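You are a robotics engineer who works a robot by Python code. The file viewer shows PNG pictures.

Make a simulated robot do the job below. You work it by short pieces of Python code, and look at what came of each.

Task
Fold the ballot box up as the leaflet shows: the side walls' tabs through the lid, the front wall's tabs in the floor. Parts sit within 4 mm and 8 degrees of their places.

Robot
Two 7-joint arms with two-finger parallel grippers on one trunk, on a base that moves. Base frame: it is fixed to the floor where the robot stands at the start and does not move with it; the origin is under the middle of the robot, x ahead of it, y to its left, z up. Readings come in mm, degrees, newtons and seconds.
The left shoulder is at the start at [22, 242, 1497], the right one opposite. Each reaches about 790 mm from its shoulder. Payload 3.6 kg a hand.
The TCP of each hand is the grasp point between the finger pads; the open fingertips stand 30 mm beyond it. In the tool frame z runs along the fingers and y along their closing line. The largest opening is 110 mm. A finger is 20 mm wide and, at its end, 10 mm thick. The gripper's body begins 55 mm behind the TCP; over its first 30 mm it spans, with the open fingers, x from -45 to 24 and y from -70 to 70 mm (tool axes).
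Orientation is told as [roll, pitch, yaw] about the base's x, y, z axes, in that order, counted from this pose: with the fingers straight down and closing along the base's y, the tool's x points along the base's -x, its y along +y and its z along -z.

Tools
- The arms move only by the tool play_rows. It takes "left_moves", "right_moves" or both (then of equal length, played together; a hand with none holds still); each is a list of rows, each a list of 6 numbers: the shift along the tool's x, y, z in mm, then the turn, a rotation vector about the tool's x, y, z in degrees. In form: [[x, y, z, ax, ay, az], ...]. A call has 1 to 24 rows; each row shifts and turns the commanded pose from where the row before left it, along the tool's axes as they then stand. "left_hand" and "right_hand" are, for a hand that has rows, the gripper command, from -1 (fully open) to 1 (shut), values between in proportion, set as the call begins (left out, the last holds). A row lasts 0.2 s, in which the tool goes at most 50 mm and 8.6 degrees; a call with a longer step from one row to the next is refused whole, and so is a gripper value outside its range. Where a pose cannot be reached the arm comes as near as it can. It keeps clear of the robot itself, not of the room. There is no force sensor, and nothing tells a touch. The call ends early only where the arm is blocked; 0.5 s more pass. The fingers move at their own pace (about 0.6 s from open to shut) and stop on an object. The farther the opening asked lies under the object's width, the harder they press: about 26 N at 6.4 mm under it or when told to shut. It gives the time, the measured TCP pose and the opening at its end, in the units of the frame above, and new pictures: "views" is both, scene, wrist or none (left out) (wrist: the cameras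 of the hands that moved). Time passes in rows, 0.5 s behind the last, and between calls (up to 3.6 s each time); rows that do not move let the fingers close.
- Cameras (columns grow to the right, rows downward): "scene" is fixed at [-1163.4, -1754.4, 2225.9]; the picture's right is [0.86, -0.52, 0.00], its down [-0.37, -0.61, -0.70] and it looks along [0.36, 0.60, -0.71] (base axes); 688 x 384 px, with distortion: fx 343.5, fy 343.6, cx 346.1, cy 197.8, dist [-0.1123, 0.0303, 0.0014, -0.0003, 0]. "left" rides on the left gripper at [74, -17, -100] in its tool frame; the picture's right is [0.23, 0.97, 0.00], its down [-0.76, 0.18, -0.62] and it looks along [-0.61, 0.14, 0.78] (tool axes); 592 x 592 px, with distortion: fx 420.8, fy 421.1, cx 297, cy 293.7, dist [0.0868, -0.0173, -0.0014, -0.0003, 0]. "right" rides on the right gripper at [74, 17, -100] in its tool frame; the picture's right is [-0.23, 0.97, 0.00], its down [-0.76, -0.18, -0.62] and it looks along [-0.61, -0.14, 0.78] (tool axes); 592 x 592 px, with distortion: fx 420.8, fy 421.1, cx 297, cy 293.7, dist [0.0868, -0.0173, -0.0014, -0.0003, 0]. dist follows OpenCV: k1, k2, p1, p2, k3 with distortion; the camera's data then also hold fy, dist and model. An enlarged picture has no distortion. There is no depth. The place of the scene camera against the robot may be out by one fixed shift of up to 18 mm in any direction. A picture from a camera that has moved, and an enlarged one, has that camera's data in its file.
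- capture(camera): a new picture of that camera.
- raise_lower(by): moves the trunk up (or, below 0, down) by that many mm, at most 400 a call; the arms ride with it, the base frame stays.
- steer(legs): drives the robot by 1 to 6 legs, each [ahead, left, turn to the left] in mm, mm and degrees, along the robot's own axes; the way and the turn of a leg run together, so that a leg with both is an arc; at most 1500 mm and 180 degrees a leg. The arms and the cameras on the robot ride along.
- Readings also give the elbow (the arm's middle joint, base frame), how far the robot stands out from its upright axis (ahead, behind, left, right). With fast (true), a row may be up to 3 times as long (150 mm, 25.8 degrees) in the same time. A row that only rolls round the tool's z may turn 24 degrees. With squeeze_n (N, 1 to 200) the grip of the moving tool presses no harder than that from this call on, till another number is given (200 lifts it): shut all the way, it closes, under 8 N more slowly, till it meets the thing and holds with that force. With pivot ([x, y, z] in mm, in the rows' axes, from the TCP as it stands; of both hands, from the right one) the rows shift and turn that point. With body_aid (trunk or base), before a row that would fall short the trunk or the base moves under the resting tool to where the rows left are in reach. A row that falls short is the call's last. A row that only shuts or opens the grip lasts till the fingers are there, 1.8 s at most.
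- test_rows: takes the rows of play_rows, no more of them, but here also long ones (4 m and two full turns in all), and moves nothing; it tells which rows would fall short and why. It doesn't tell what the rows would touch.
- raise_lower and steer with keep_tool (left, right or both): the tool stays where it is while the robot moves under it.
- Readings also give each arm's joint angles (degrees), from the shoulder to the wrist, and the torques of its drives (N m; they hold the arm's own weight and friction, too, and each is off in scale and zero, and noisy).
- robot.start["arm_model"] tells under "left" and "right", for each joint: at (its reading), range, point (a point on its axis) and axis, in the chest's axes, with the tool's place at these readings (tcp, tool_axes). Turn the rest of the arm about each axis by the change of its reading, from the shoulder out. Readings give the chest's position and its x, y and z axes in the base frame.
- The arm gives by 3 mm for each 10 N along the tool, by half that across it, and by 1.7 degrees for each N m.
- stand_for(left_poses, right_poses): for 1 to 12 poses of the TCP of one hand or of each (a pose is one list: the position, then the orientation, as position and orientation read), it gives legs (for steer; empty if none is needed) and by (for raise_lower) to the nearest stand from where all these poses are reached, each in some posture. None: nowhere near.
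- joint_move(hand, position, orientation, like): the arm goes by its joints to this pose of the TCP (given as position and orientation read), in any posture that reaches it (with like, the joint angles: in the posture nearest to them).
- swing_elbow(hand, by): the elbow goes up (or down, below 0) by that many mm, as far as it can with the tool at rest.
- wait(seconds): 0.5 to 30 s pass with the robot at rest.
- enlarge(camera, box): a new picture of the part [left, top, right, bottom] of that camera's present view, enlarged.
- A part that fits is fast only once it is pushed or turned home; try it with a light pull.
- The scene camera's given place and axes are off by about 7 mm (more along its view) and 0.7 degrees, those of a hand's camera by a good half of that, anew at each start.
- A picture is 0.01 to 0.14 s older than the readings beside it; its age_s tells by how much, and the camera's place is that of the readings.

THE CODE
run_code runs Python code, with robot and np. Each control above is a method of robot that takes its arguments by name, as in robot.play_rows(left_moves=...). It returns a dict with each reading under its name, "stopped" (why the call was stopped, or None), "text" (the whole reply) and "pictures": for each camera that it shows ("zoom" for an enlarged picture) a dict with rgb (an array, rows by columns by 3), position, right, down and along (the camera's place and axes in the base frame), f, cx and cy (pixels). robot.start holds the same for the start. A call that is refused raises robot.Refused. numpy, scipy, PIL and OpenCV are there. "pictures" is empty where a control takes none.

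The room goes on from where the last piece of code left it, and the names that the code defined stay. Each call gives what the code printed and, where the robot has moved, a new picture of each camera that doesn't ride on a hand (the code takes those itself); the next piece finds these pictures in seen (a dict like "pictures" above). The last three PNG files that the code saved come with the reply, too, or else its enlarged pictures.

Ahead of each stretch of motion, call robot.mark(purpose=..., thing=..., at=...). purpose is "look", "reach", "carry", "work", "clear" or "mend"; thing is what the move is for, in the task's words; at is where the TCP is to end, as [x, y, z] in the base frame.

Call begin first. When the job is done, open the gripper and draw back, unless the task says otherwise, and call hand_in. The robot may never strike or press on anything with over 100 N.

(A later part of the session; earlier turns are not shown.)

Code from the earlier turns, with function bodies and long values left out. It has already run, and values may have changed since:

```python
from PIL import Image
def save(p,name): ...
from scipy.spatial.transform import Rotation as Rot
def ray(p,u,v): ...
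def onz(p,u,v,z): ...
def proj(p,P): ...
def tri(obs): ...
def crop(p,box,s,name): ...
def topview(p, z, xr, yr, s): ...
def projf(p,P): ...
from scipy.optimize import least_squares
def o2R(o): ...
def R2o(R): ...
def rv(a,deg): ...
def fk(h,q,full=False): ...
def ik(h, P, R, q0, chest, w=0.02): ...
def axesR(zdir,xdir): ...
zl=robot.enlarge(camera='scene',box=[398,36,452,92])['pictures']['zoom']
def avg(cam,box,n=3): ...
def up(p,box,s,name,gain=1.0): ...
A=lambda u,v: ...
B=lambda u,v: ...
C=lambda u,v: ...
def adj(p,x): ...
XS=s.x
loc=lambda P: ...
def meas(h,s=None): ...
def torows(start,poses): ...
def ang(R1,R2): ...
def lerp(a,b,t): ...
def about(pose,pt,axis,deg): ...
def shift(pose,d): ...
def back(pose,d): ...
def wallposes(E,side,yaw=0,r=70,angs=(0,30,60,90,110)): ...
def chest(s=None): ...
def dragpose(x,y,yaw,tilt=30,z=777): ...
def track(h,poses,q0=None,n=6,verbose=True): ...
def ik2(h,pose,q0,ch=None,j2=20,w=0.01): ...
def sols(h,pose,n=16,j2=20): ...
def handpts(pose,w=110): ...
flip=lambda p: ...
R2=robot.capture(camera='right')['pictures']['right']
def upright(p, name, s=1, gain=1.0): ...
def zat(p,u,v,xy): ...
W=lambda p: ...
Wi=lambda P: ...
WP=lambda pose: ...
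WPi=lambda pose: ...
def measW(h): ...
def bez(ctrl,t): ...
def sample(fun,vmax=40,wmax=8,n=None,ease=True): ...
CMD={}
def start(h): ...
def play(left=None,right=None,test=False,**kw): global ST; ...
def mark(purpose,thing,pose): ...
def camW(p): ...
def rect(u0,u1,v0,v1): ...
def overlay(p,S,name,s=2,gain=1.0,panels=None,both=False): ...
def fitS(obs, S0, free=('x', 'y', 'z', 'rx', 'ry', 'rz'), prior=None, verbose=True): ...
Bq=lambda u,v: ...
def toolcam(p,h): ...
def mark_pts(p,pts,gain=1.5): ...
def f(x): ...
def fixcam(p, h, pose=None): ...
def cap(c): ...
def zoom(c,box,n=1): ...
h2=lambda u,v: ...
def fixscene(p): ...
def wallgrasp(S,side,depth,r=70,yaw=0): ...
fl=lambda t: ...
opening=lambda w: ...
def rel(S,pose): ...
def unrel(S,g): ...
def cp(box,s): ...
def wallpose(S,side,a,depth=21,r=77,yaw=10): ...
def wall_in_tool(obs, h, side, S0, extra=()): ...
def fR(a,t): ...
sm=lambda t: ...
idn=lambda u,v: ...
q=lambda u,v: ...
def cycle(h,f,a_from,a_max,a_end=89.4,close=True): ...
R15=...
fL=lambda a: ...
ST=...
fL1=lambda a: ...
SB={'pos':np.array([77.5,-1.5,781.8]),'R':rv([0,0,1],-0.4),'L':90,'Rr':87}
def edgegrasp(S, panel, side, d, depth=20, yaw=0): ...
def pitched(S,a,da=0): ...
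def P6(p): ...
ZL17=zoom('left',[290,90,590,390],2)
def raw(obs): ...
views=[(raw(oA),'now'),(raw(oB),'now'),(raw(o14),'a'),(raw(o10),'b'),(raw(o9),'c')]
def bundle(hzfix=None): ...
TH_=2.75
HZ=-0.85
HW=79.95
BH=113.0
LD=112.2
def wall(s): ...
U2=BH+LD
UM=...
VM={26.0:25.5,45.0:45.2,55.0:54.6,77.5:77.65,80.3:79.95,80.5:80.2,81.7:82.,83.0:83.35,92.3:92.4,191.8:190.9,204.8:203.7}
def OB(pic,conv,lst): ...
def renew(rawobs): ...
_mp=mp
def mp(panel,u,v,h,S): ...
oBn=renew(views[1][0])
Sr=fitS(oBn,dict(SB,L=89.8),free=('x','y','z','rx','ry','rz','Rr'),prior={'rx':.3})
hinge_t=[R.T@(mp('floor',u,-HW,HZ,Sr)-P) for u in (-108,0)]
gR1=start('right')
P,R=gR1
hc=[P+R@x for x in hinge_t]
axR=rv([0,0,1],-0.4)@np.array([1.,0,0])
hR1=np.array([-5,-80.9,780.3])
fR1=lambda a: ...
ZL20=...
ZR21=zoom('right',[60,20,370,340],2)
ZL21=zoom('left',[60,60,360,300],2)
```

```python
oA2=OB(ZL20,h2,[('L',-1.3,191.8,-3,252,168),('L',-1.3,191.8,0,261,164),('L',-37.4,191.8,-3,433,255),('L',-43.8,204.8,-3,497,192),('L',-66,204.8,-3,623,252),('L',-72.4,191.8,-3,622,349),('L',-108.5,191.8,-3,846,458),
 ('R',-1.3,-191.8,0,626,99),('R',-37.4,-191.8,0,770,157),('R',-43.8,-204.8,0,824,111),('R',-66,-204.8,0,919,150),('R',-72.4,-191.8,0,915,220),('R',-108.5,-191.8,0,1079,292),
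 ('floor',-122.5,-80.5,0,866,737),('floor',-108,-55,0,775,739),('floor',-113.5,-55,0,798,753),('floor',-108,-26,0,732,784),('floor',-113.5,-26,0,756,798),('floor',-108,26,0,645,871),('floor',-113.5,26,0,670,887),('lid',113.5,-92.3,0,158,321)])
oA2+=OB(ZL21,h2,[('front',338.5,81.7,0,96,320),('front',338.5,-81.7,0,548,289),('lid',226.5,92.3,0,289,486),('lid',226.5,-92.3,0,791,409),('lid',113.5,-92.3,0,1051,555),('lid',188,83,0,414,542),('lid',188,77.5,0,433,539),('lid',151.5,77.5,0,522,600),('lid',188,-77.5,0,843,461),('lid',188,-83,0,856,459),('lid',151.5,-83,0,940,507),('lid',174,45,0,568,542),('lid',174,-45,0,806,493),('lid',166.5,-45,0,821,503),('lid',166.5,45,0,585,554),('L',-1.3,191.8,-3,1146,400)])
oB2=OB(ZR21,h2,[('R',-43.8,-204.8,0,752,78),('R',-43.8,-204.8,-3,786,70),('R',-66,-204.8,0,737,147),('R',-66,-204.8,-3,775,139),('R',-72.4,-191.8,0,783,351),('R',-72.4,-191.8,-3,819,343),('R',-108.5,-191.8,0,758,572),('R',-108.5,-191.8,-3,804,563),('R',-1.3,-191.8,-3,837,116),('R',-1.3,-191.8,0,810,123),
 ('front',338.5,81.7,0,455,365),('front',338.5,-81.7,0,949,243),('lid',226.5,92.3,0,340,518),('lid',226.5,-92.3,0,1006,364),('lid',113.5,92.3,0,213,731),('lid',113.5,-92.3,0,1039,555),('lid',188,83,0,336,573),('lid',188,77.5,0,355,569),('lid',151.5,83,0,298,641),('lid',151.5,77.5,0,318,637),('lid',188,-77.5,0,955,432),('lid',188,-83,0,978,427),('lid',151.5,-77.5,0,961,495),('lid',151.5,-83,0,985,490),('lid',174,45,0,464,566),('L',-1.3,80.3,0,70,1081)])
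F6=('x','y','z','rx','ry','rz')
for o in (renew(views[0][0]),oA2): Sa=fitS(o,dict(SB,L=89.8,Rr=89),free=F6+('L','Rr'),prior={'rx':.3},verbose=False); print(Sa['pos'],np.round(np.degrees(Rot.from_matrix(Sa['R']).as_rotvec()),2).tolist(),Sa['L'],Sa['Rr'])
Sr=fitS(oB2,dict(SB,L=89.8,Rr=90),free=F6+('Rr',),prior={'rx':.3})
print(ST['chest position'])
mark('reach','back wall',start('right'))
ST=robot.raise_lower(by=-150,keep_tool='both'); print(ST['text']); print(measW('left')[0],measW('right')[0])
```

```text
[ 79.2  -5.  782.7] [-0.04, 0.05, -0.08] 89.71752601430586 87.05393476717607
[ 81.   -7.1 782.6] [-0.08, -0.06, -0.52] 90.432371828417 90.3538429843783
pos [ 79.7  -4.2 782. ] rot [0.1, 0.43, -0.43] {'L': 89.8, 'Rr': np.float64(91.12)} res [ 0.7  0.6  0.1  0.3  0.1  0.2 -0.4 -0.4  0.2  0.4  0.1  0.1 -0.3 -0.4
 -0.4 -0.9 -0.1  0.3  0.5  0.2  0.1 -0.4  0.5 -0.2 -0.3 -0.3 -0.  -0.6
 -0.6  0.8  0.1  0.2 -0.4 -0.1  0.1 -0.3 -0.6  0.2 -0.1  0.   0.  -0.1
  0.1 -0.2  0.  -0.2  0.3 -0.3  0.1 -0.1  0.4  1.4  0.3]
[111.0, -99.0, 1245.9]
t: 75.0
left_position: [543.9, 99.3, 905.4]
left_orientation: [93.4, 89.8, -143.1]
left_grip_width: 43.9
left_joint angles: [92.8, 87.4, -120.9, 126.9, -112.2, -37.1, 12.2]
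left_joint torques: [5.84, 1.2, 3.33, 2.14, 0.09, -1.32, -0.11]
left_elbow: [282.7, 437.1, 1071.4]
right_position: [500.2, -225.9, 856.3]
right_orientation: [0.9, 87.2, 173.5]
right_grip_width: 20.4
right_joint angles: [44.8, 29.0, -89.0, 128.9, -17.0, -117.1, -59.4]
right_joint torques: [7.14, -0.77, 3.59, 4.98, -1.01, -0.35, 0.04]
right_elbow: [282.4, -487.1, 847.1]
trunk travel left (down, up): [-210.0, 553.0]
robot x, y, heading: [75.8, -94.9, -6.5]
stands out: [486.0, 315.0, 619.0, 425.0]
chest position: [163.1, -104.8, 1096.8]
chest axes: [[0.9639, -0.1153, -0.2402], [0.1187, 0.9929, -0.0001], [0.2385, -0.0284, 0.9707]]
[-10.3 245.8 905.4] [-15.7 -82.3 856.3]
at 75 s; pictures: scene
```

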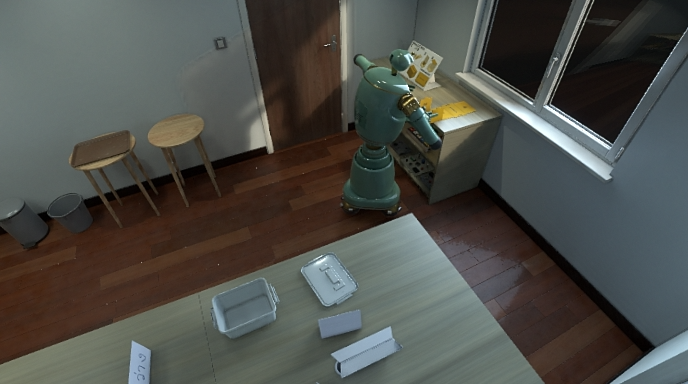

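```python
CMD.clear()
g0=measW('right'); print(g0[0],np.degrees(Rot.from_matrix(g0[1]@fR1(90)[1].T).as_rotvec()))
g0=(g0[0],fR1(90)[1]); CMD['right']=g0
pv=g0[0]+np.array([97.0,0,-74.8]); axB=rv([0,0,1],-0.4)@np.array([0,1.,0])
roll=lambda a:shift(about(g0,pv,axB,a),[0,0,2.0*min(1,a/15)])
up_=sample(lambda t:roll(87*t),wmax=8.4); dn=sample(lambda t:roll(87*(1-t)),wmax=8.4)
print(len(up_),len(dn))
t=play(None,up_+dn,test=True)
SB={'pos':np.array([80.,-5.5,782.]),'R':rv([0,0,1],-0.4),'L':90.3,'Rr':90.2}
s0=measW('left')
for bk in (45,50,55):
    g=edgegrasp(dict(SB,back=bk),'lid','left',88)
    print(bk,robot.test_rows(left_moves=torows(s0,[back(g,60),g]))['text'])
```

```text
[-15.7 -82.3 856.3] [-0.3 -0.2 -0.3]
12 12
every row is in reach
45 left hand would fall short: row 1 (row 1: the arm is stretched; short by 5.0 mm and 1.0 degrees; another posture of the arm reaches the last pose; with body_aid the robot looks for a place from which the rows are in reach)
50 every row is in reach
55 every row is in reach
at 75 s; pictures: scene
```

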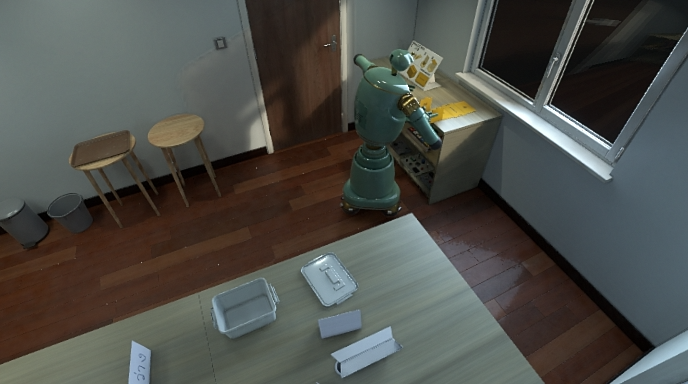

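```python
mark('work','back wall',up_[-1])
play(None,[g0,g0],right_hand=1)
Z22=zoom('right',[200,20,400,220])
play(None,up_)
Z23=zoom('right',[200,20,400,220]); L23=cap('left'); R23=cap('right')
Image.fromarray(np.hstack([Z22['rgb'],Z23['rgb']])).save('a.png')
Image.fromarray(np.hstack([L23['rgb'],R23['rgb']])).save('b.png')
```

```text
right at [-15.3 -82.3 856.1] err [ 0.4  0.  -0.2] [-0.4 -0.3 -0.2] w 1.9 q [44.7, 29.0, -89.0, 128.8, -17.0, -117.1, -59.5] tq [7.45, -1.02, 4.06, 5.4, -0.98, -0.44, 0.0]
right at [150.2 -83.1 882.4] err [-0.7  0.4 -1.9] [-0.  0. -0.] w 1.9 q [89.1, 13.6, -68.0, 71.0, 115.5, -127.8, -81.3] tq [17.25, -1.28, 6.19, 1.83, -0.11, 0.01, 0.04]
at 79 s; pictures: scene, a.png, b.png
```

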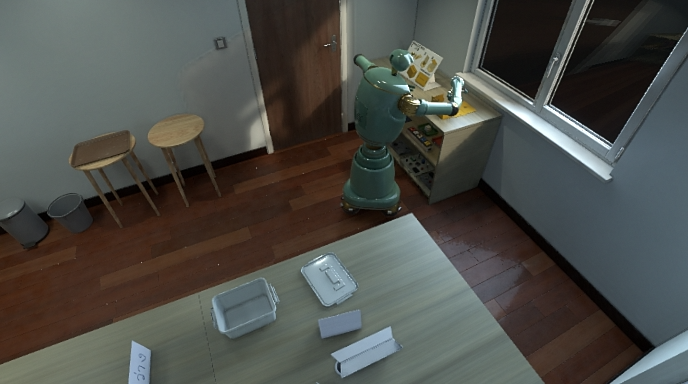

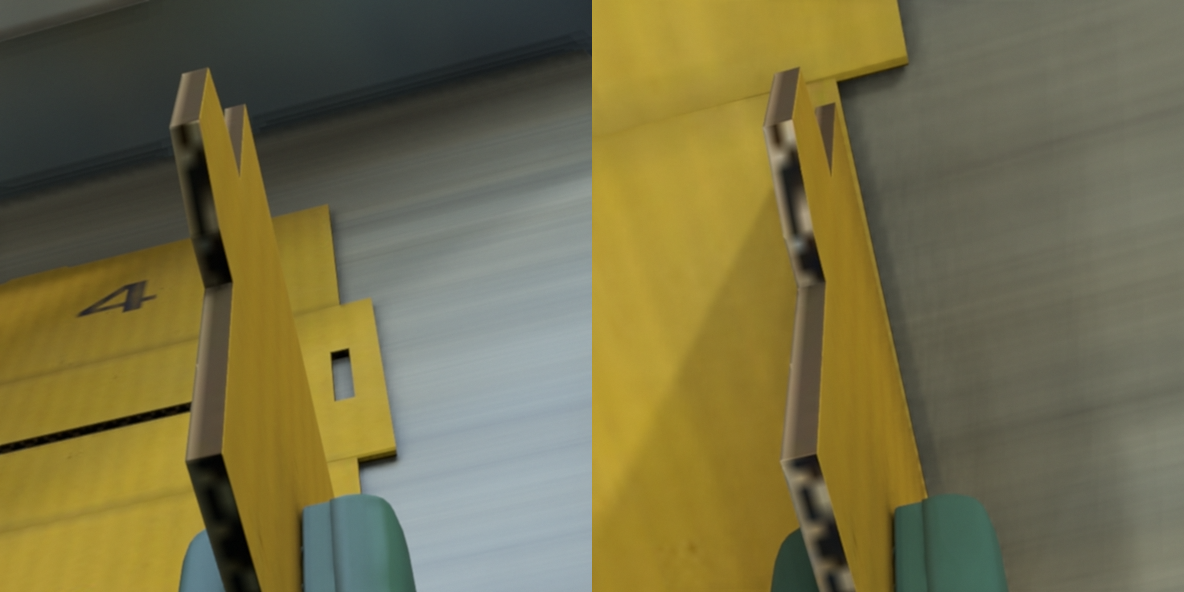

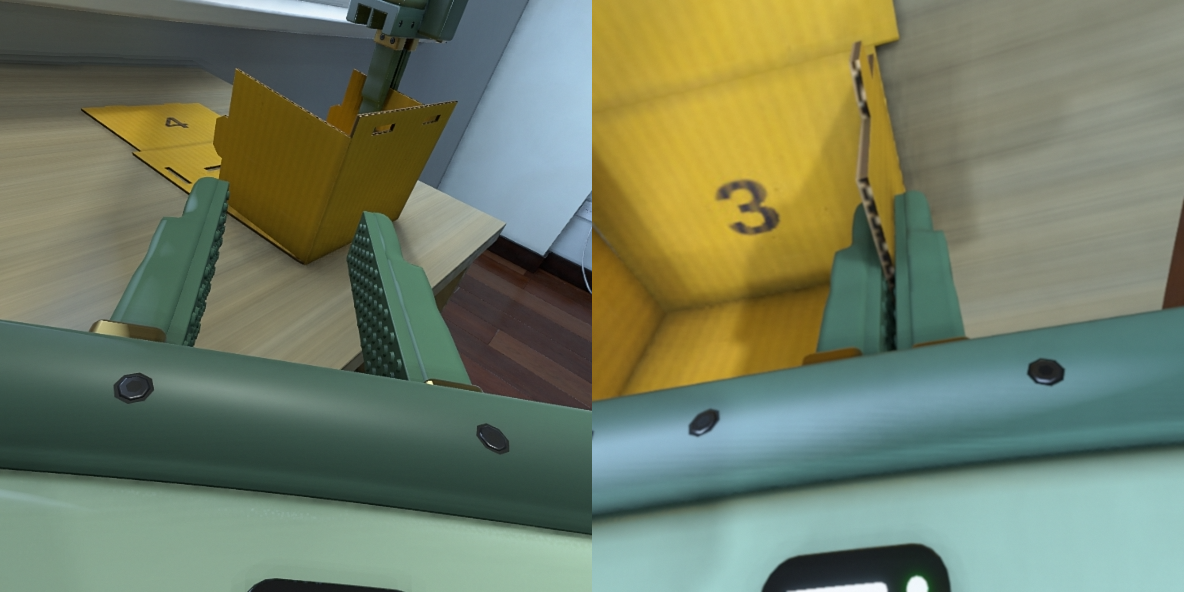

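```python
dn=sample(lambda t:shift(roll(87*(1-t)),[0,0,0.7*t]),wmax=8.0)
mark('work','back wall',dn[-1])
play(None,dn)
L24=cap('left'); R24=cap('right')
SBk=dict(SB,back=48)
overlay(L24,SBk,'a.png'); overlay(R24,SBk,'b.png')
```

```text
right at [-17.4 -81.  856. ] err [-1.7  1.3 -1. ] [-0.3  0.1 -0.3] w 1.9 q [67.0, 25.2, -110.9, 128.9, 15.2, -146.9, -25.4] tq [9.16, -0.97, 4.9, 3.86, -0.83, -0.8, -0.02]
at 82 s; pictures: scene, a.png, b.png
```

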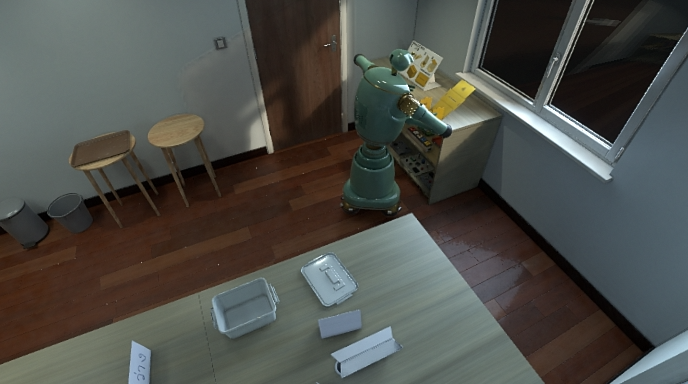

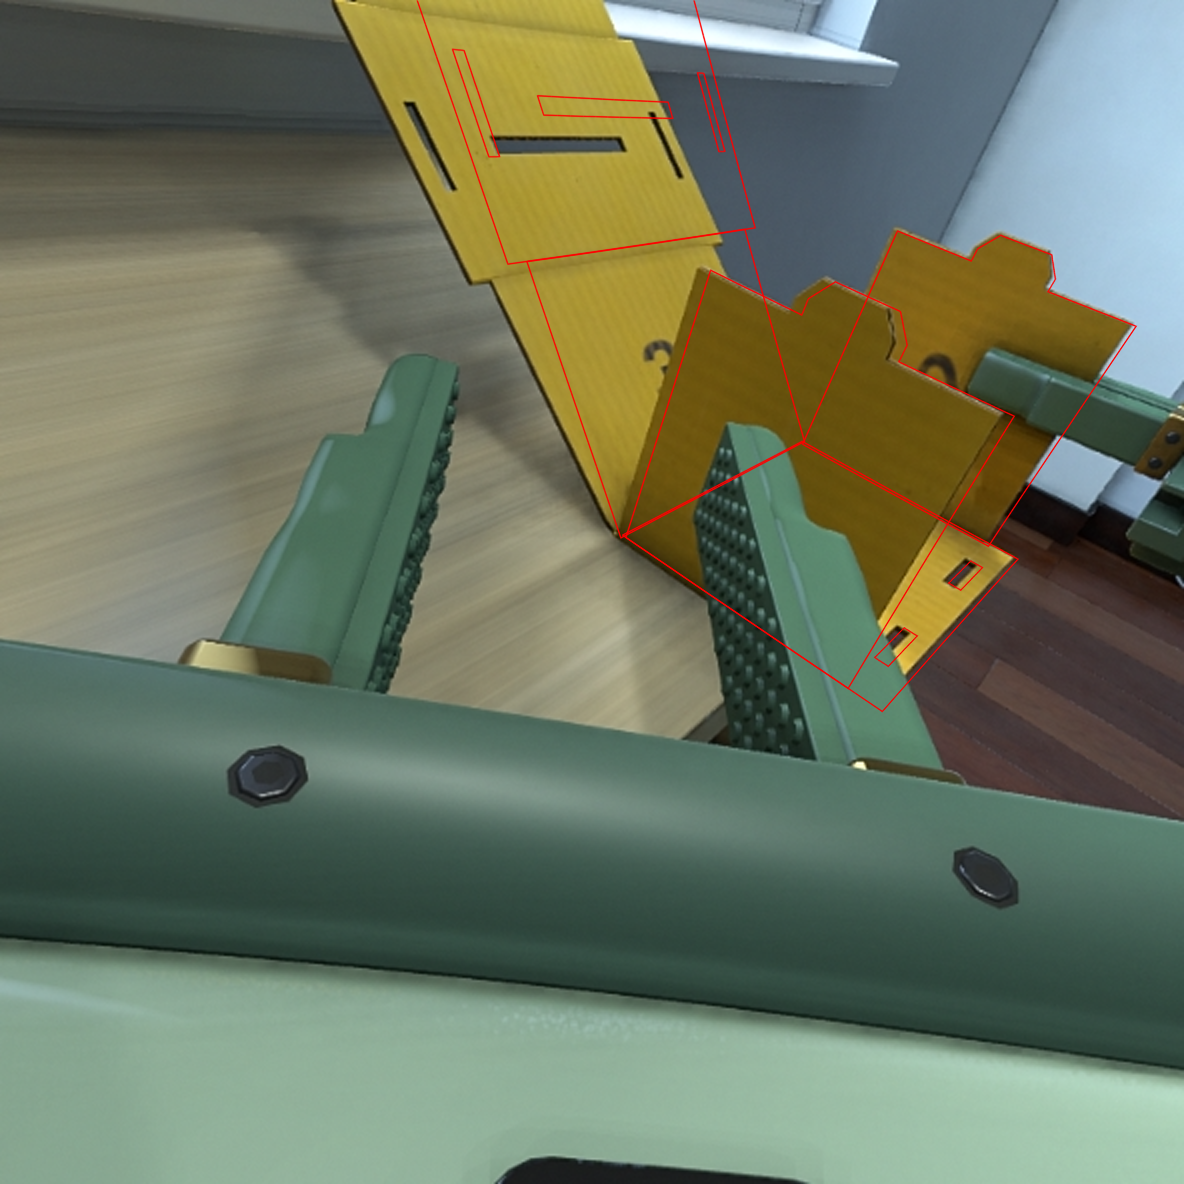

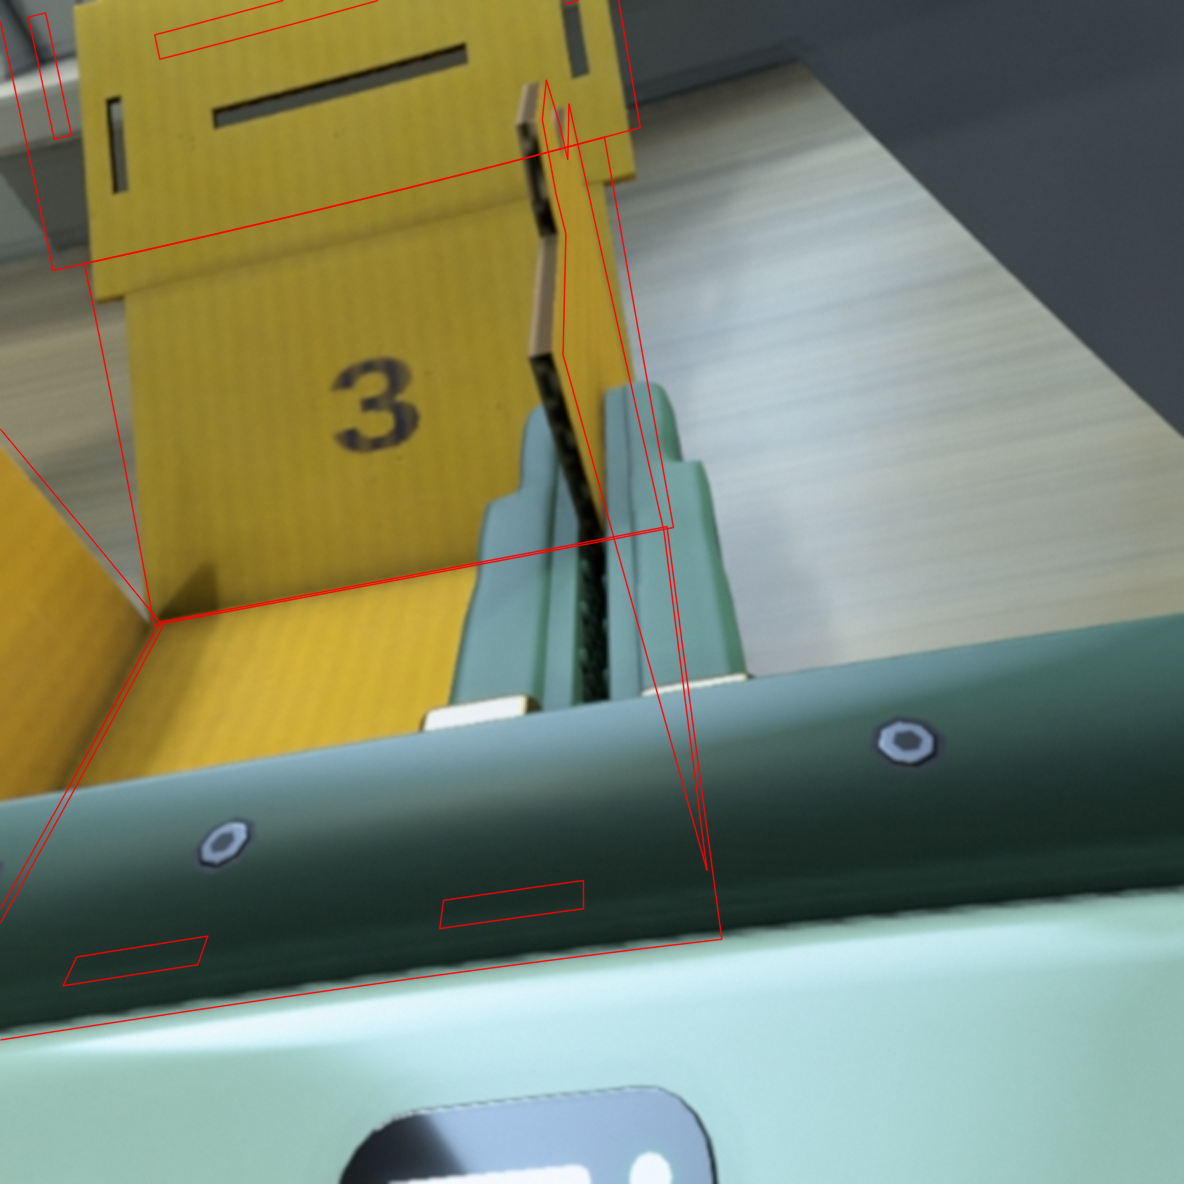

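```python
ZL24=zoom('left',[290,90,590,390],2); up(ZL24,(0,0,592,592),2,'a.png',1.3)
ZL25=zoom('left',[130,0,410,280],2); up(ZL25,(0,0,592,592),2,'b.png',1.2)
ZR25=zoom('right',[0,0,340,340],2); up(ZR25,(0,0,592,592),2,'c.png',1.1)
```

```text
at 82 s; pictures: a.png, b.png, c.png
```

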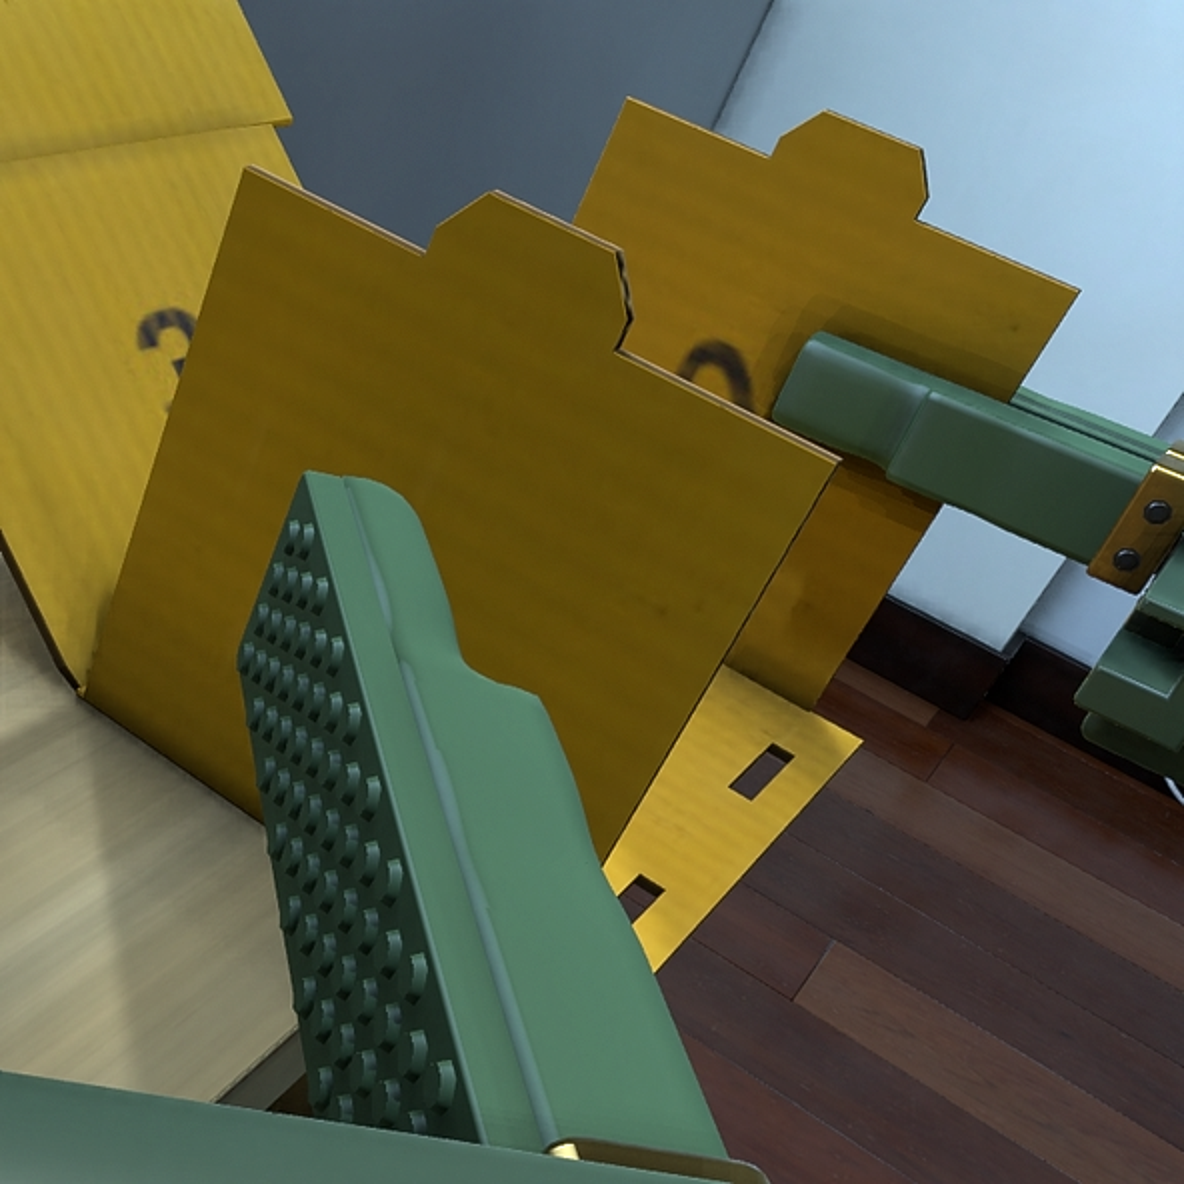

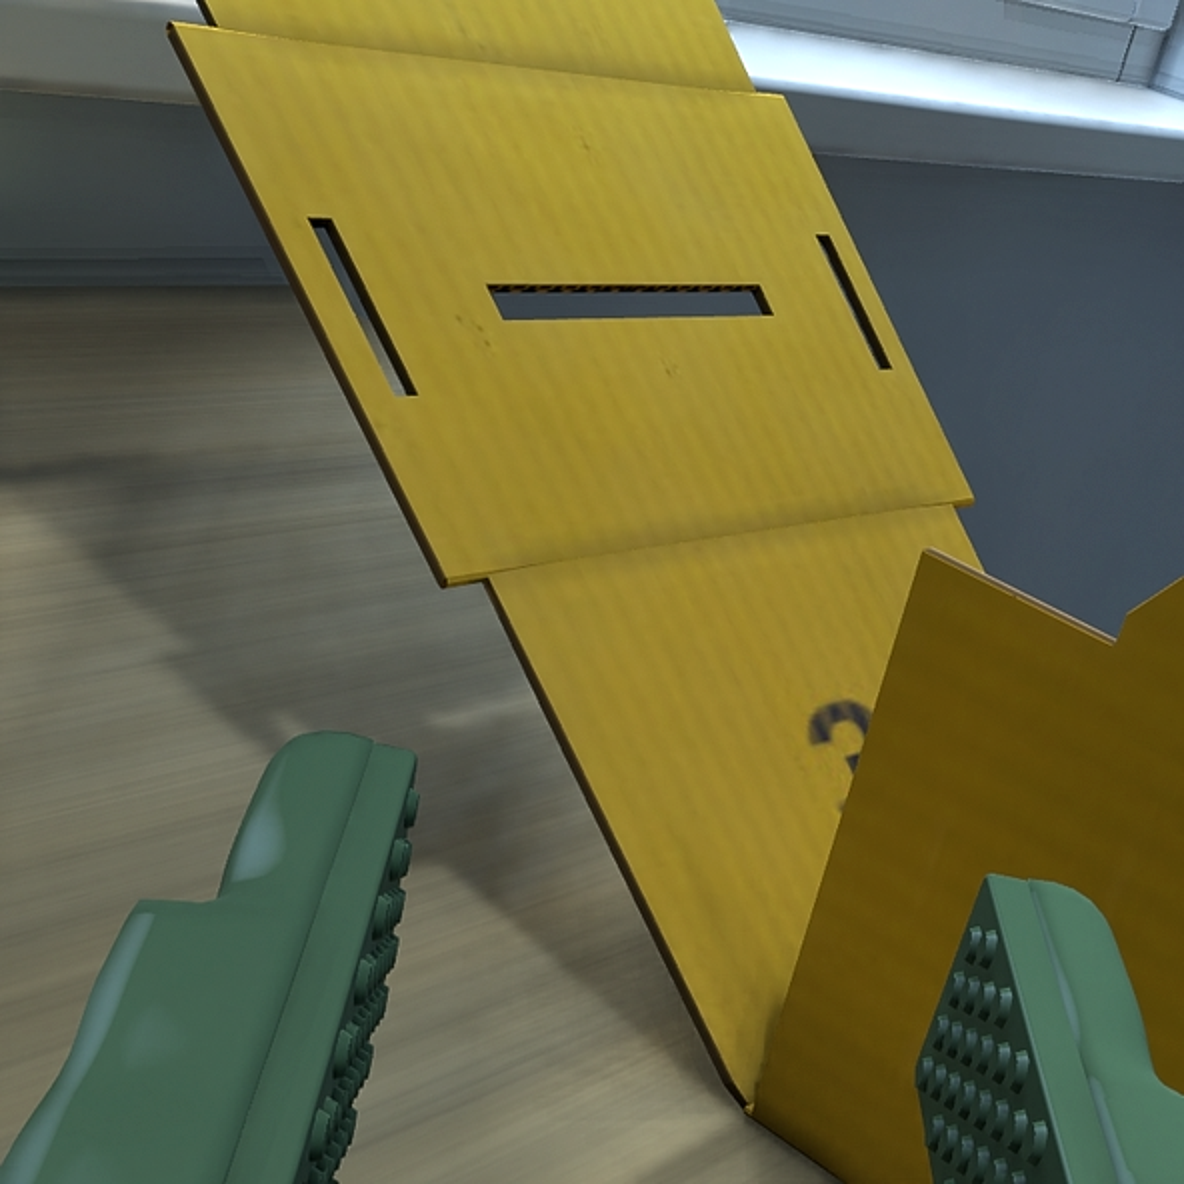

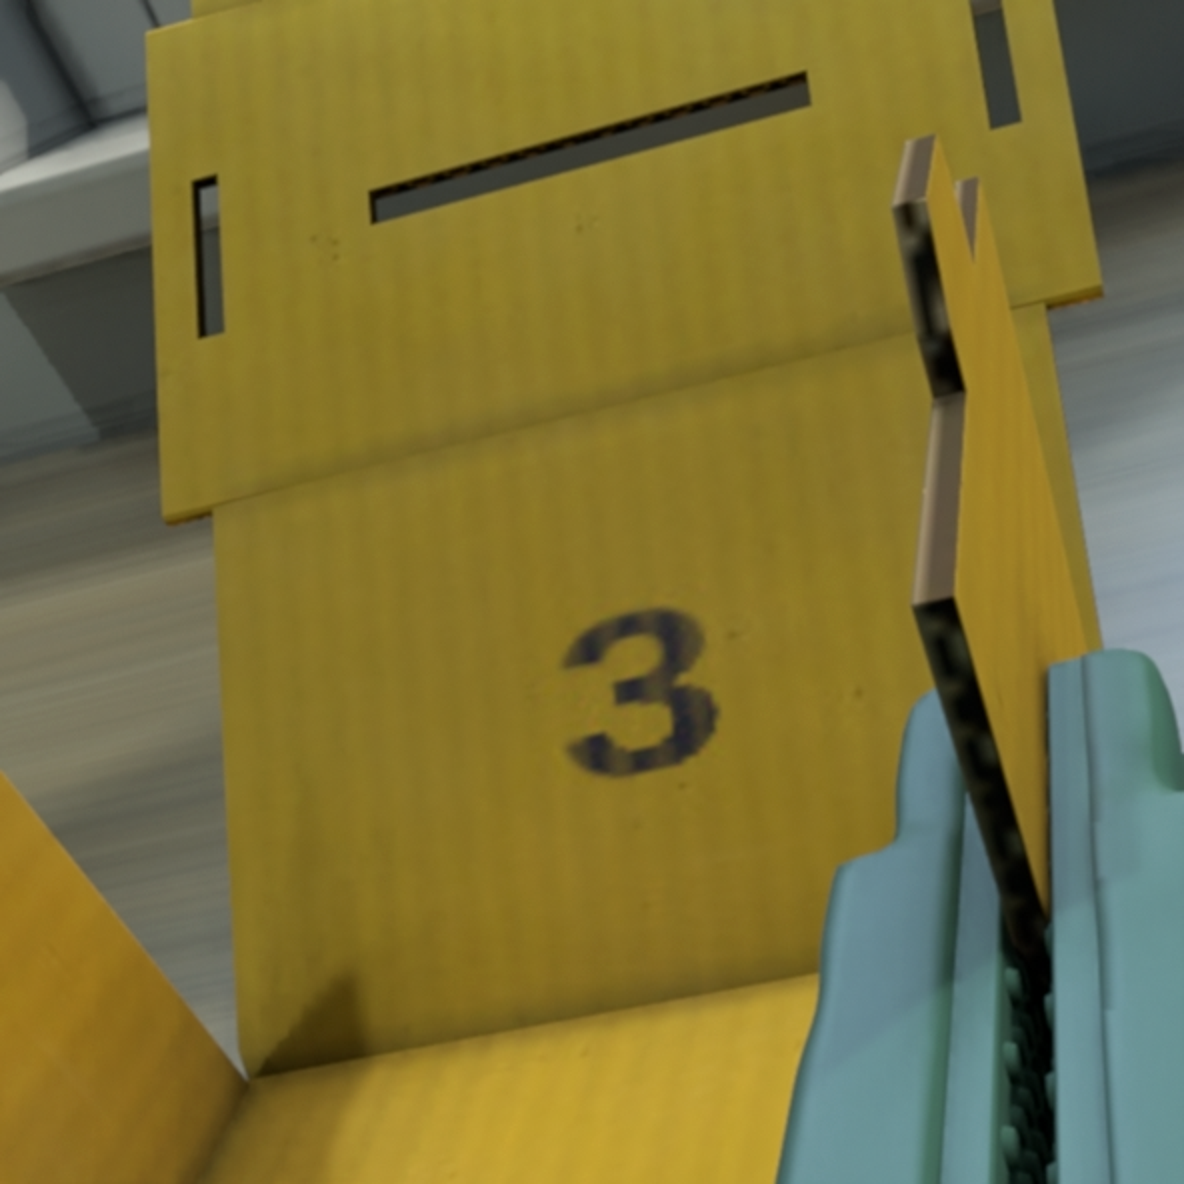

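```python
oA3=OB(ZL24,h2,[('L',-1.3,191.8,-3,243,169),('L',-1.3,191.8,0,252,165),('L',-37.4,191.8,-3,425,256),('L',-43.8,204.8,-3,489,192),('L',-66,204.8,-3,615,253),('L',-72.4,191.8,-3,614,351),('L',-108.5,191.8,-3,838,462),
 ('R',-1.3,-191.8,0,626,99),('R',-37.4,-191.8,0,770,157),('R',-43.8,-204.8,0,824,111),('R',-66,-204.8,0,919,150),('R',-72.4,-191.8,0,915,220),('R',-108.5,-191.8,0,1079,292),
 ('floor',-122.5,-80.5,0,863,740),('floor',-108,-55,0,772,742),('floor',-113.5,-55,0,795,756),('floor',-108,-26,0,728,787),('floor',-113.5,-26,0,752,801),('floor',-108,26,0,640,874),('floor',-113.5,26,0,665,890),('lid',113.5,-92.3,0,291,119)])
oA3+=OB(ZL25,h2,[('lid',226.5,92.3,0,174,23),('lid',226.5,-92.3,0,784,97),('lid',113.5,-92.3,0,973,498),('lid',113.5,92.3,0,447,579),('lid',188,83,0,307,217),('lid',188,77.5,0,331,219),('lid',151.5,77.5,0,418,395),('lid',151.5,83,0,395,397),('lid',188,-77.5,0,815,235),('lid',188,-83,0,828,235),('lid',151.5,-83,0,892,368),('lid',151.5,-77.5,0,879,370),('lid',174,45,0,485,284),('lid',174,-45,0,760,285),('lid',166.5,-45,0,774,315),('lid',166.5,45,0,503,321)])
oB3=OB(ZR25,h2,[('R',-43.8,-204.8,0,905,142),('R',-43.8,-204.8,-3,936,134),('R',-66,-204.8,0,893,206),('R',-66,-204.8,-3,927,198),('R',-72.4,-191.8,0,933,398),('R',-72.4,-191.8,-3,965,390),('R',-108.5,-191.8,0,913,606),('R',-108.5,-191.8,-3,954,597),('R',-1.3,-191.8,-3,978,178),
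 ('lid',226.5,92.3,0,146,32),('lid',113.5,92.3,0,163,517),('lid',113.5,-92.3,0,1101,286),('lid',188,83,0,192,181),('lid',188,77.5,0,217,175),('lid',151.5,83,0,198,339),('lid',151.5,77.5,0,224,333),('lid',151.5,-77.5,0,990,130),('lid',151.5,-83,0,1021,121),('lid',174,45,0,369,191),('lid',166.5,45,0,371,225),('lid',174,-45,0,807,70),('lid',166.5,-45,0,812,105),('L',-1.3,80.3,0,248,1080)])
S0_=dict(SB,back=36,lid=0,L=90,Rr=90)
Sa=fitS(oA3,S0_,free=F6+('L','Rr','back','lid'),prior={'rx':.5})
Sr=fitS(oB3,S0_,free=F6+('Rr','back','lid'),prior={'rx':.5,'ry':.5})
def lineangle(pic,S,key,pn,u,h,uv):
    sgn=1 if pn=='L' else -1
    def d(a):
        T=dict(S); T[key]=a[0]; A_,B_=projf(pic,[mp(pn,u,sgn*90,h,T),mp(pn,u,sgn*140,h,T)]); t=(B_-A_)/np.linalg.norm(B_-A_); e=np.array(uv)-A_
        return [t[0]*e[1]-t[1]*e[0]]
    return least_squares(d,[90.]).x[0]
print('left wall from right cam',lineangle(ZR25,Sr,'L','L',-1.25,0,h2(0,770)))
Sr2=fitS(oB2,dict(SB,L=89.8,Rr=90),free=F6+('Rr',),prior={'rx':.3},verbose=False); print('before',lineangle(ZR21,Sr2,'L','L',-1.25,0,h2(0,993)))
```

```text
pos [ 82.2  -5.4 782.2] rot [-0.06, -0.08, -0.76] {'L': np.float64(90.09), 'Rr': np.float64(89.41), 'back': np.float64(38.01), 'lid': np.float64(-0.11)} res [ 0.5 -0.4  0.5  0.2 -0.2  0.2 -0.2  0.3 -0.1 -0.  -0.1  0.  -0.6 -0.1
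  0.5 -0.2 -0.2  0.4 -0.1  0.1  0.2  0.2 -0.2  0.2 -0.1 -0.3  0.1  0.1
  0.2  0.3  0.   0.   0.3 -0.2  0.1 -0.2  0.2 -0.1  0.2 -0.1  0.5  0.8
  0.1  0.2 -0.1  0.   0.4  1.1  0.5  1.  -0.  -0.1 -0.1 -0.4 -0.4 -0.5
 -0.2 -0.7 -0.1 -0.2 -0.  -0.1 -0.3 -0.1 -0.3 -0.4  0.2  0.4 -0.2  0.2
 -0.4 -0.4 -0.3 -0.7 -0.1]
pos [ 80.8  -1.2 781.8] rot [0.17, 0.23, -0.51] {'L': 90, 'Rr': np.float64(90.07), 'back': np.float64(37.33), 'lid': np.float64(0.03)} res [ 0.3 -0.1 -0.  -0.1 -0.3  0.3 -0.2  0.1 -0.1  0.3  0.3  0.3 -0.2 -0.1
  0.3 -0.2 -0.1 -1.2  0.4  0.7  0.   0.9 -0.1  1.2  0.1 -0.4  0.2 -0.7
  0.1 -0.6  0.1 -0.9 -0.1 -0.3 -0.3 -0.  -0.1  0.2 -0.1 -0.6 -0.2  0.7
 -0.4 -0.2  0.4  1.3  0.3  0.5]
left wall from right cam 90.12324354217837
before 90.74259032938518
at 82 s; pictures: none, as the robot has not moved
```

```python
BH=114.0; LD=110.8
def edgegrasp(S,panel,side,d,depth=20,yaw=0):
    s=1 if side=='left' else -1
    u0={'back':0,'lid':BH,'front':BH+LD}[panel]; hw=92.4 if panel=='lid' else 82
    tip=mp(panel,u0+d,s*(hw-depth),-1.4,S); eu=mp(panel,u0+d+1,s*(hw-depth),-1.4,S)-tip; ev=S['R'][:,1]
    zd=-s*ev*np.cos(np.radians(yaw))+eu*np.sin(np.radians(yaw))
    return (tip-30*zd,axesR(zd,eu))
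SB={'pos':np.array([81.5,-3.3,782.]),'R':rv([0,0,1],-0.6),'L':90.1,'Rr':90,'back':37.7,'lid':0,'front':0}
GR=rel(SB,start('right'))
def moved(S,yaw=0,d=(0,0,0),**kw):
    T=dict(S,**kw); T['R']=rv([0,0,1],yaw)@S['R']; T['pos']=S['pos']+np.array(d,float); return T
s0=measW('left')
for name,T in (('none',SB),('pull',moved(SB,0,(-30,0,0))),('yaw10',moved(SB,10,(0,0,0))),('yaw14',moved(SB,14,(10,0,0)))):
    g=edgegrasp(T,'lid','left',84,16); F=moved(SB,3,(48,0,0),back=88)
    lp=[back(g,50),g]+[edgegrasp(dict(F,back=b),'lid','left',84,16) for b in (88,)]+[edgegrasp(dict(F,back=90,lid=a),'lid','left',84,16) for a in (45,82)]
    print(name,g[0],handpts(g,44)[:,2].min(),'|L',robot.test_rows(left_moves=torows(s0,lp))['text'][:200],'|R',robot.test_rows(right_moves=torows(start('right'),[unrel(T,GR),unrel(F,GR)]))['text'][:200])
```

```text
none [239.6 101.5 901.8] 818.8928168975757 |L left hand would fall short: row 1, 2 (row 1: the arm is stretched; short by 16.0 mm and 4.0 degrees; another posture of the arm reaches the last pose; with body_aid the robot looks for a place from wh |R every row is in reach
pull [209.6 101.5 901.8] 818.8928168975757 |L every row is in reach |R right hand would fall short: row 1 (row 1: the arm would meet the robot's body; short by 8.0 mm and 0.0 degrees; another posture of the arm reaches the last pose; with body_aid the robot looks for a p
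yaw10 [219.  127.3 901.8] 818.8928168975758 |L every row is in reach |R every row is in reach
yaw14 [219.6 136.6 901.8] 818.8928168975758 |L every row is in reach |R every row is in reach
at 82 s; pictures: scene
```

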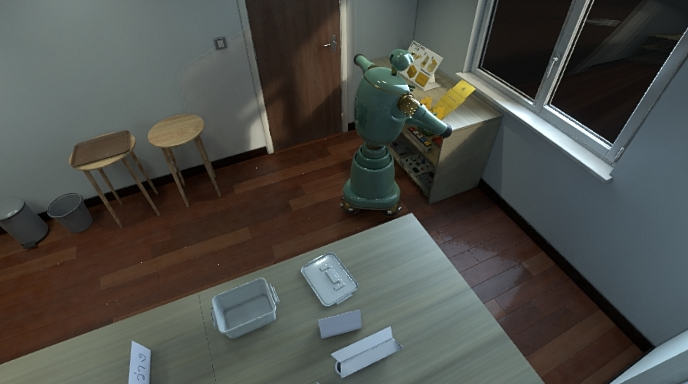

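```python
zlf=camW(adj(zl,XS))
br=onz(zlf,331,369,778.5); bl=onz(zlf,158,243,778.5); print('leaflet bottom right',br,'left',bl,onz(R15,*h2(314,287),778.5))
R2w=camW(R2)
print('top right',tri([(zlf,460,151),(R2w,236,215)]),'bottom right',tri([(zlf,331,369),(R2w,397,245)]))
T=moved(SB,11,(3,0,0)); g=edgegrasp(T,'lid','left',84,16)
for dd in (0,25,45):
    p=back(g,dd); hp=handpts(p,44); print(dd,'max a where b>330:',hp[hp[:,1]>330,0].max() if (hp[:,1]>330).any() else None,'max b',hp[:,1].max())
    q_,e=ik2('left',WP(p),np.array(ST['left_joint angles']),j2=50); ch=chest(); pts=ch[0]+fk('left',q_,True)[2]@ch[1].T; print(np.round(q_),e,Wi(pts[3]),Wi(pts[4]),Wi(pts[5]))
```

```text
leaflet bottom right [209.6 356.4 778.5] left [187.7 771.5 778.5] [214.2 368.3 778.5]
top right (array([ 357.4,  361.8, 1041.6]), [np.float64(0.23535487334064628), np.float64(0.23535487334085203)]) bottom right (array([211.5, 357.4, 777.4]), [np.float64(0.8427935445714165), np.float64(0.842793544571272)])
0 max a where b>330: None max b 323.7133867119212
[  93.   30. -114.   49. -132.  -76.  133.] 0.03128754987038765 [ -68.5  370.6 1029.8] [ 20.8 371.  992.8] [185.4 316.6 901.8]
25 max a where b>330: 219.81173474679034 max b 348.30267348225584
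[  94.   32. -115.   49. -130.  -80.  134.] 0.029849175460833214 [ -74.2  383.  1032. ] [ 14.8 387.5 994.6] [180.9 341.2 901.8]
45 max a where b>330: 216.20135184177911 max b 367.9741028985236
[  94.   34. -116.   49. -129.  -82.  135.] 0.029207687409942593 [ -78.7  391.8 1033.3] [ 10.  399.9 995.8] [177.3 360.9 901.8]
at 82 s; pictures: none, as the robot has not moved
```

```python
T1=moved(SB,11,(3,0,0)); g=edgegrasp(T1,'lid','left',84,16)
s0=measW('left'); CMD['left']=s0
pl=sample(lambda t:bez([s0,lerp(s0,back(g,70),0.6),back(g,60),back(g,28)],t))+sample(lambda t:lerp(back(g,28),g,t),vmax=15,ease=False)
pr=sample(lambda t:unrel(moved(SB,11*t,(3*t,0,0)),GR),n=6)
for p in pl: print(p[0],'tip v',rel(T1,(p[0]+30*p[1][:,2],p[1]))[0][1].round(),'zmin',handpts(p,44)[:,2].min().round(),'wrist',back(p,190)[0])
t=play(pl,pr,test=True)
if 'every row' in t['text']:
    mark('reach','lid',g); play(pl,pr)
    L26=cap('left'); R26=cap('right'); overlay(L26,T1,'a.png',both=True); overlay(R26,T1,'b.png')
```

```text
[  5.5 243.6 905. ] tip v 231.0 zmin 857.0 wrist [-112.2  392.7  907.8]
[ 33.4 237.1 904.5] tip v 218.0 zmin 850.0 wrist [-74.3 393.4 911.7]
[ 61.3 230.1 904.1] tip v 206.0 zmin 844.0 wrist [-35.5 393.2 914.1]
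[ 89.4 222.5 903.7] tip v 192.0 zmin 838.0 wrist [  4.  391.8 915. ]
[117.6 214.  903.2] tip v 179.0 zmin 832.0 wrist [ 44.1 388.9 914.4]
[146.  204.3 902.8] tip v 163.0 zmin 827.0 wrist [ 84.7 383.9 912.2]
[174.9 192.1 902.3] tip v 146.0 zmin 823.0 wrist [125.7 375.6 908.5]
[204.7 173.2 901.9] tip v 122.0 zmin 820.0 wrist [167.3 359.5 903.4]
[214.7 157.2 901.8] tip v 104.0 zmin 819.0 wrist [180.4 344.1 901.8]
[217.2 143.5 901.8] tip v 90.0 zmin 819.0 wrist [182.9 330.3 901.8]
[219.7 129.7 901.8] tip v 76.0 zmin 819.0 wrist [185.4 316.6 901.8]
every row is in reach
left at [218.3 129.2 901.5] err [-1.4 -0.5 -0.3] [-0.2 -0.   0.2] w 43.9 q [96.3, 28.9, -121.3, 50.3, -123.5, -77.5, 129.9] tq [18.56, 0.69, 3.21, -1.0, 0.65, -0.21, -0.17]
right at [  2.6 -98.9 856. ] err [-1.5  0.5 -1. ] [-0.6  0.2 -0.5] w 1.9 q [83.5, 30.8, -126.0, 131.9, 7.9, -129.2, -23.9] tq [10.71, 0.02, 5.08, 3.59, -0.9, -0.89, -0.03]
at 85 s; pictures: scene, a.png, b.png
```

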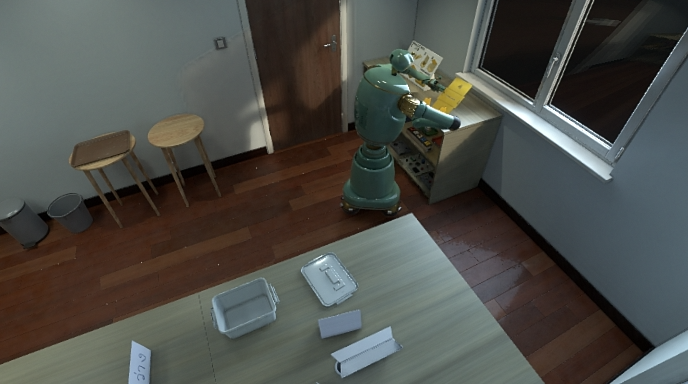

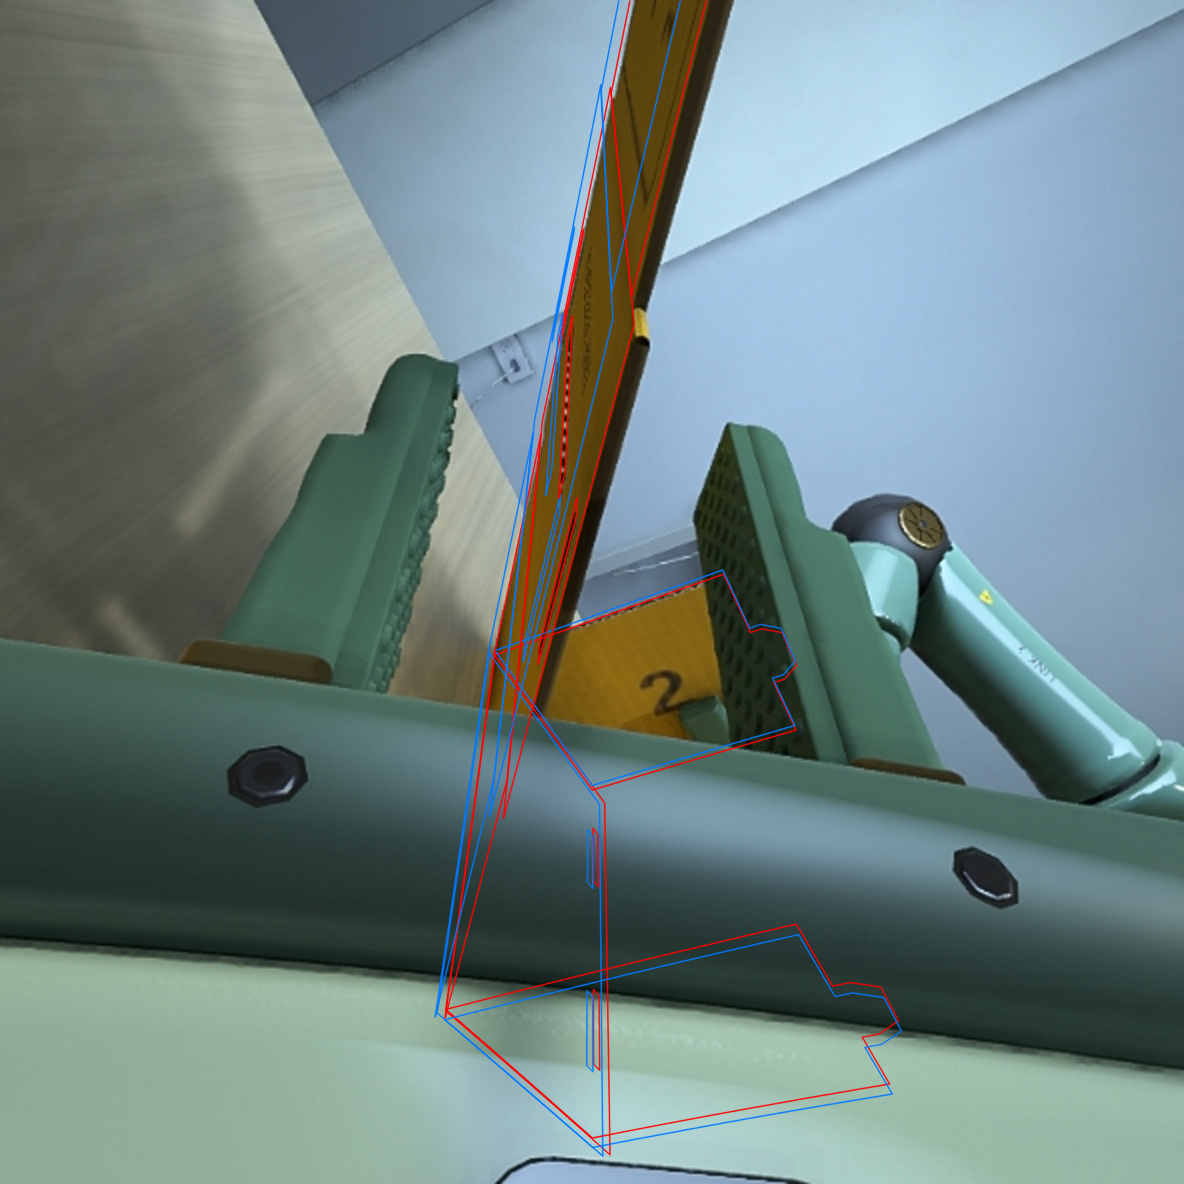

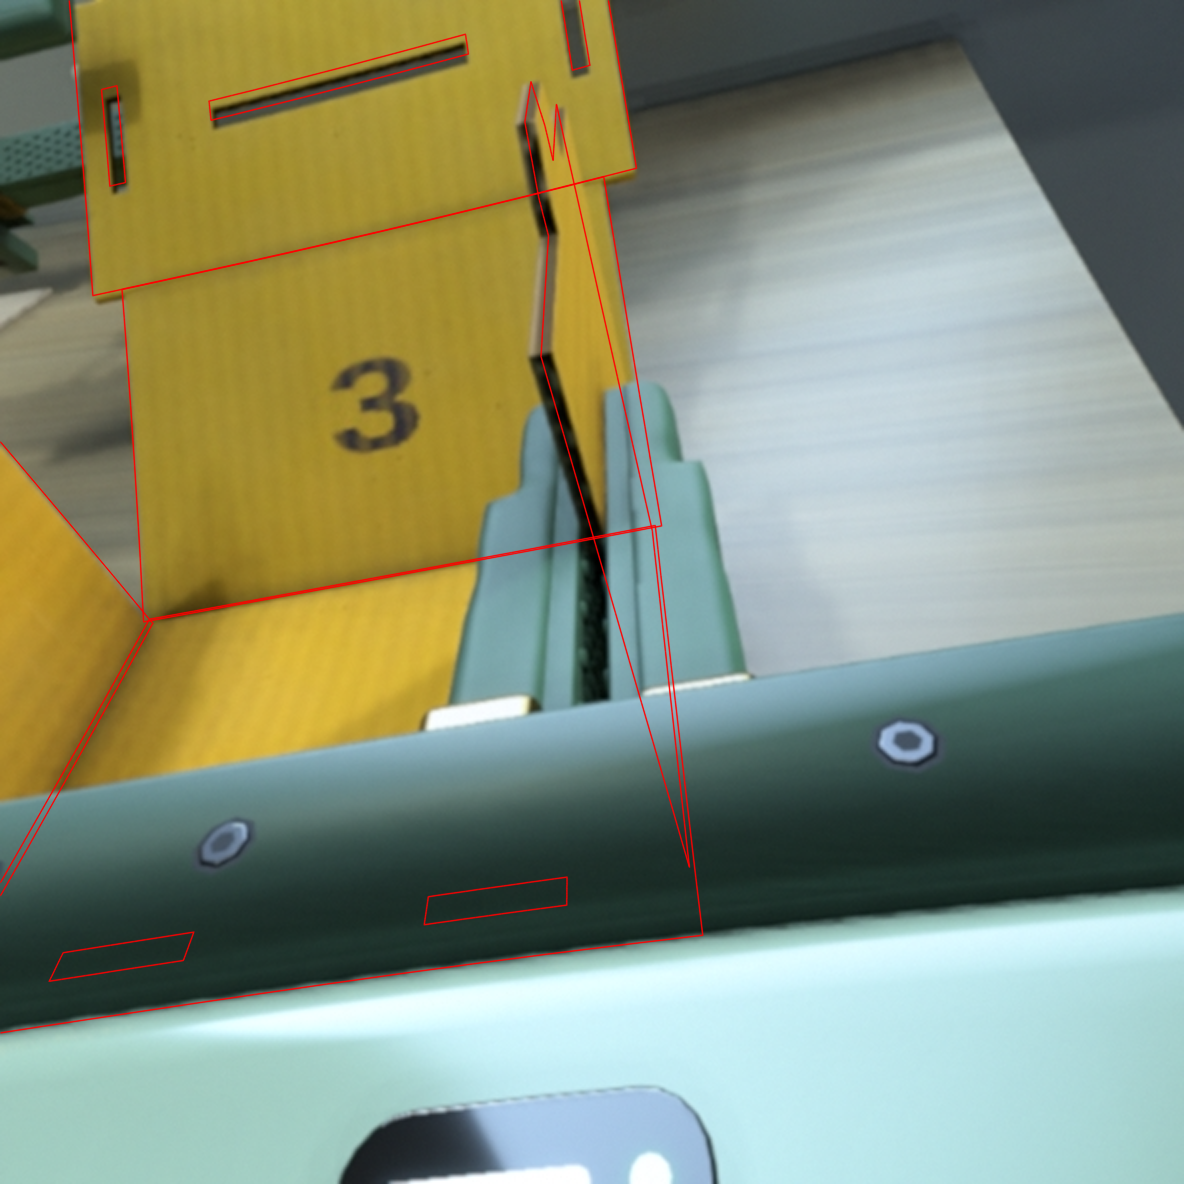

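```python
mark('work','lid',g); play([g,g],None,left_hand=1)
ZL27=zoom('left',[230,30,430,230],2); overlay(ZL27,T1,'a.png',both=True,panels=['lid','front'],gain=1.4)
ZR27=zoom('right',[0,0,160,160],2); overlay(ZR27,T1,'b.png',gain=1.2)
```

```text
left at [218.2 128.9 902.3] err [-1.5 -0.8  0.5] [-0.2 -0.   0.3] w 2.5 q [96.4, 29.0, -121.4, 50.8, -123.5, -77.1, 129.6] tq [17.37, 0.22, 3.08, -0.72, 0.45, -0.56, -0.12]
at 86 s; pictures: scene, a.png, b.png
```

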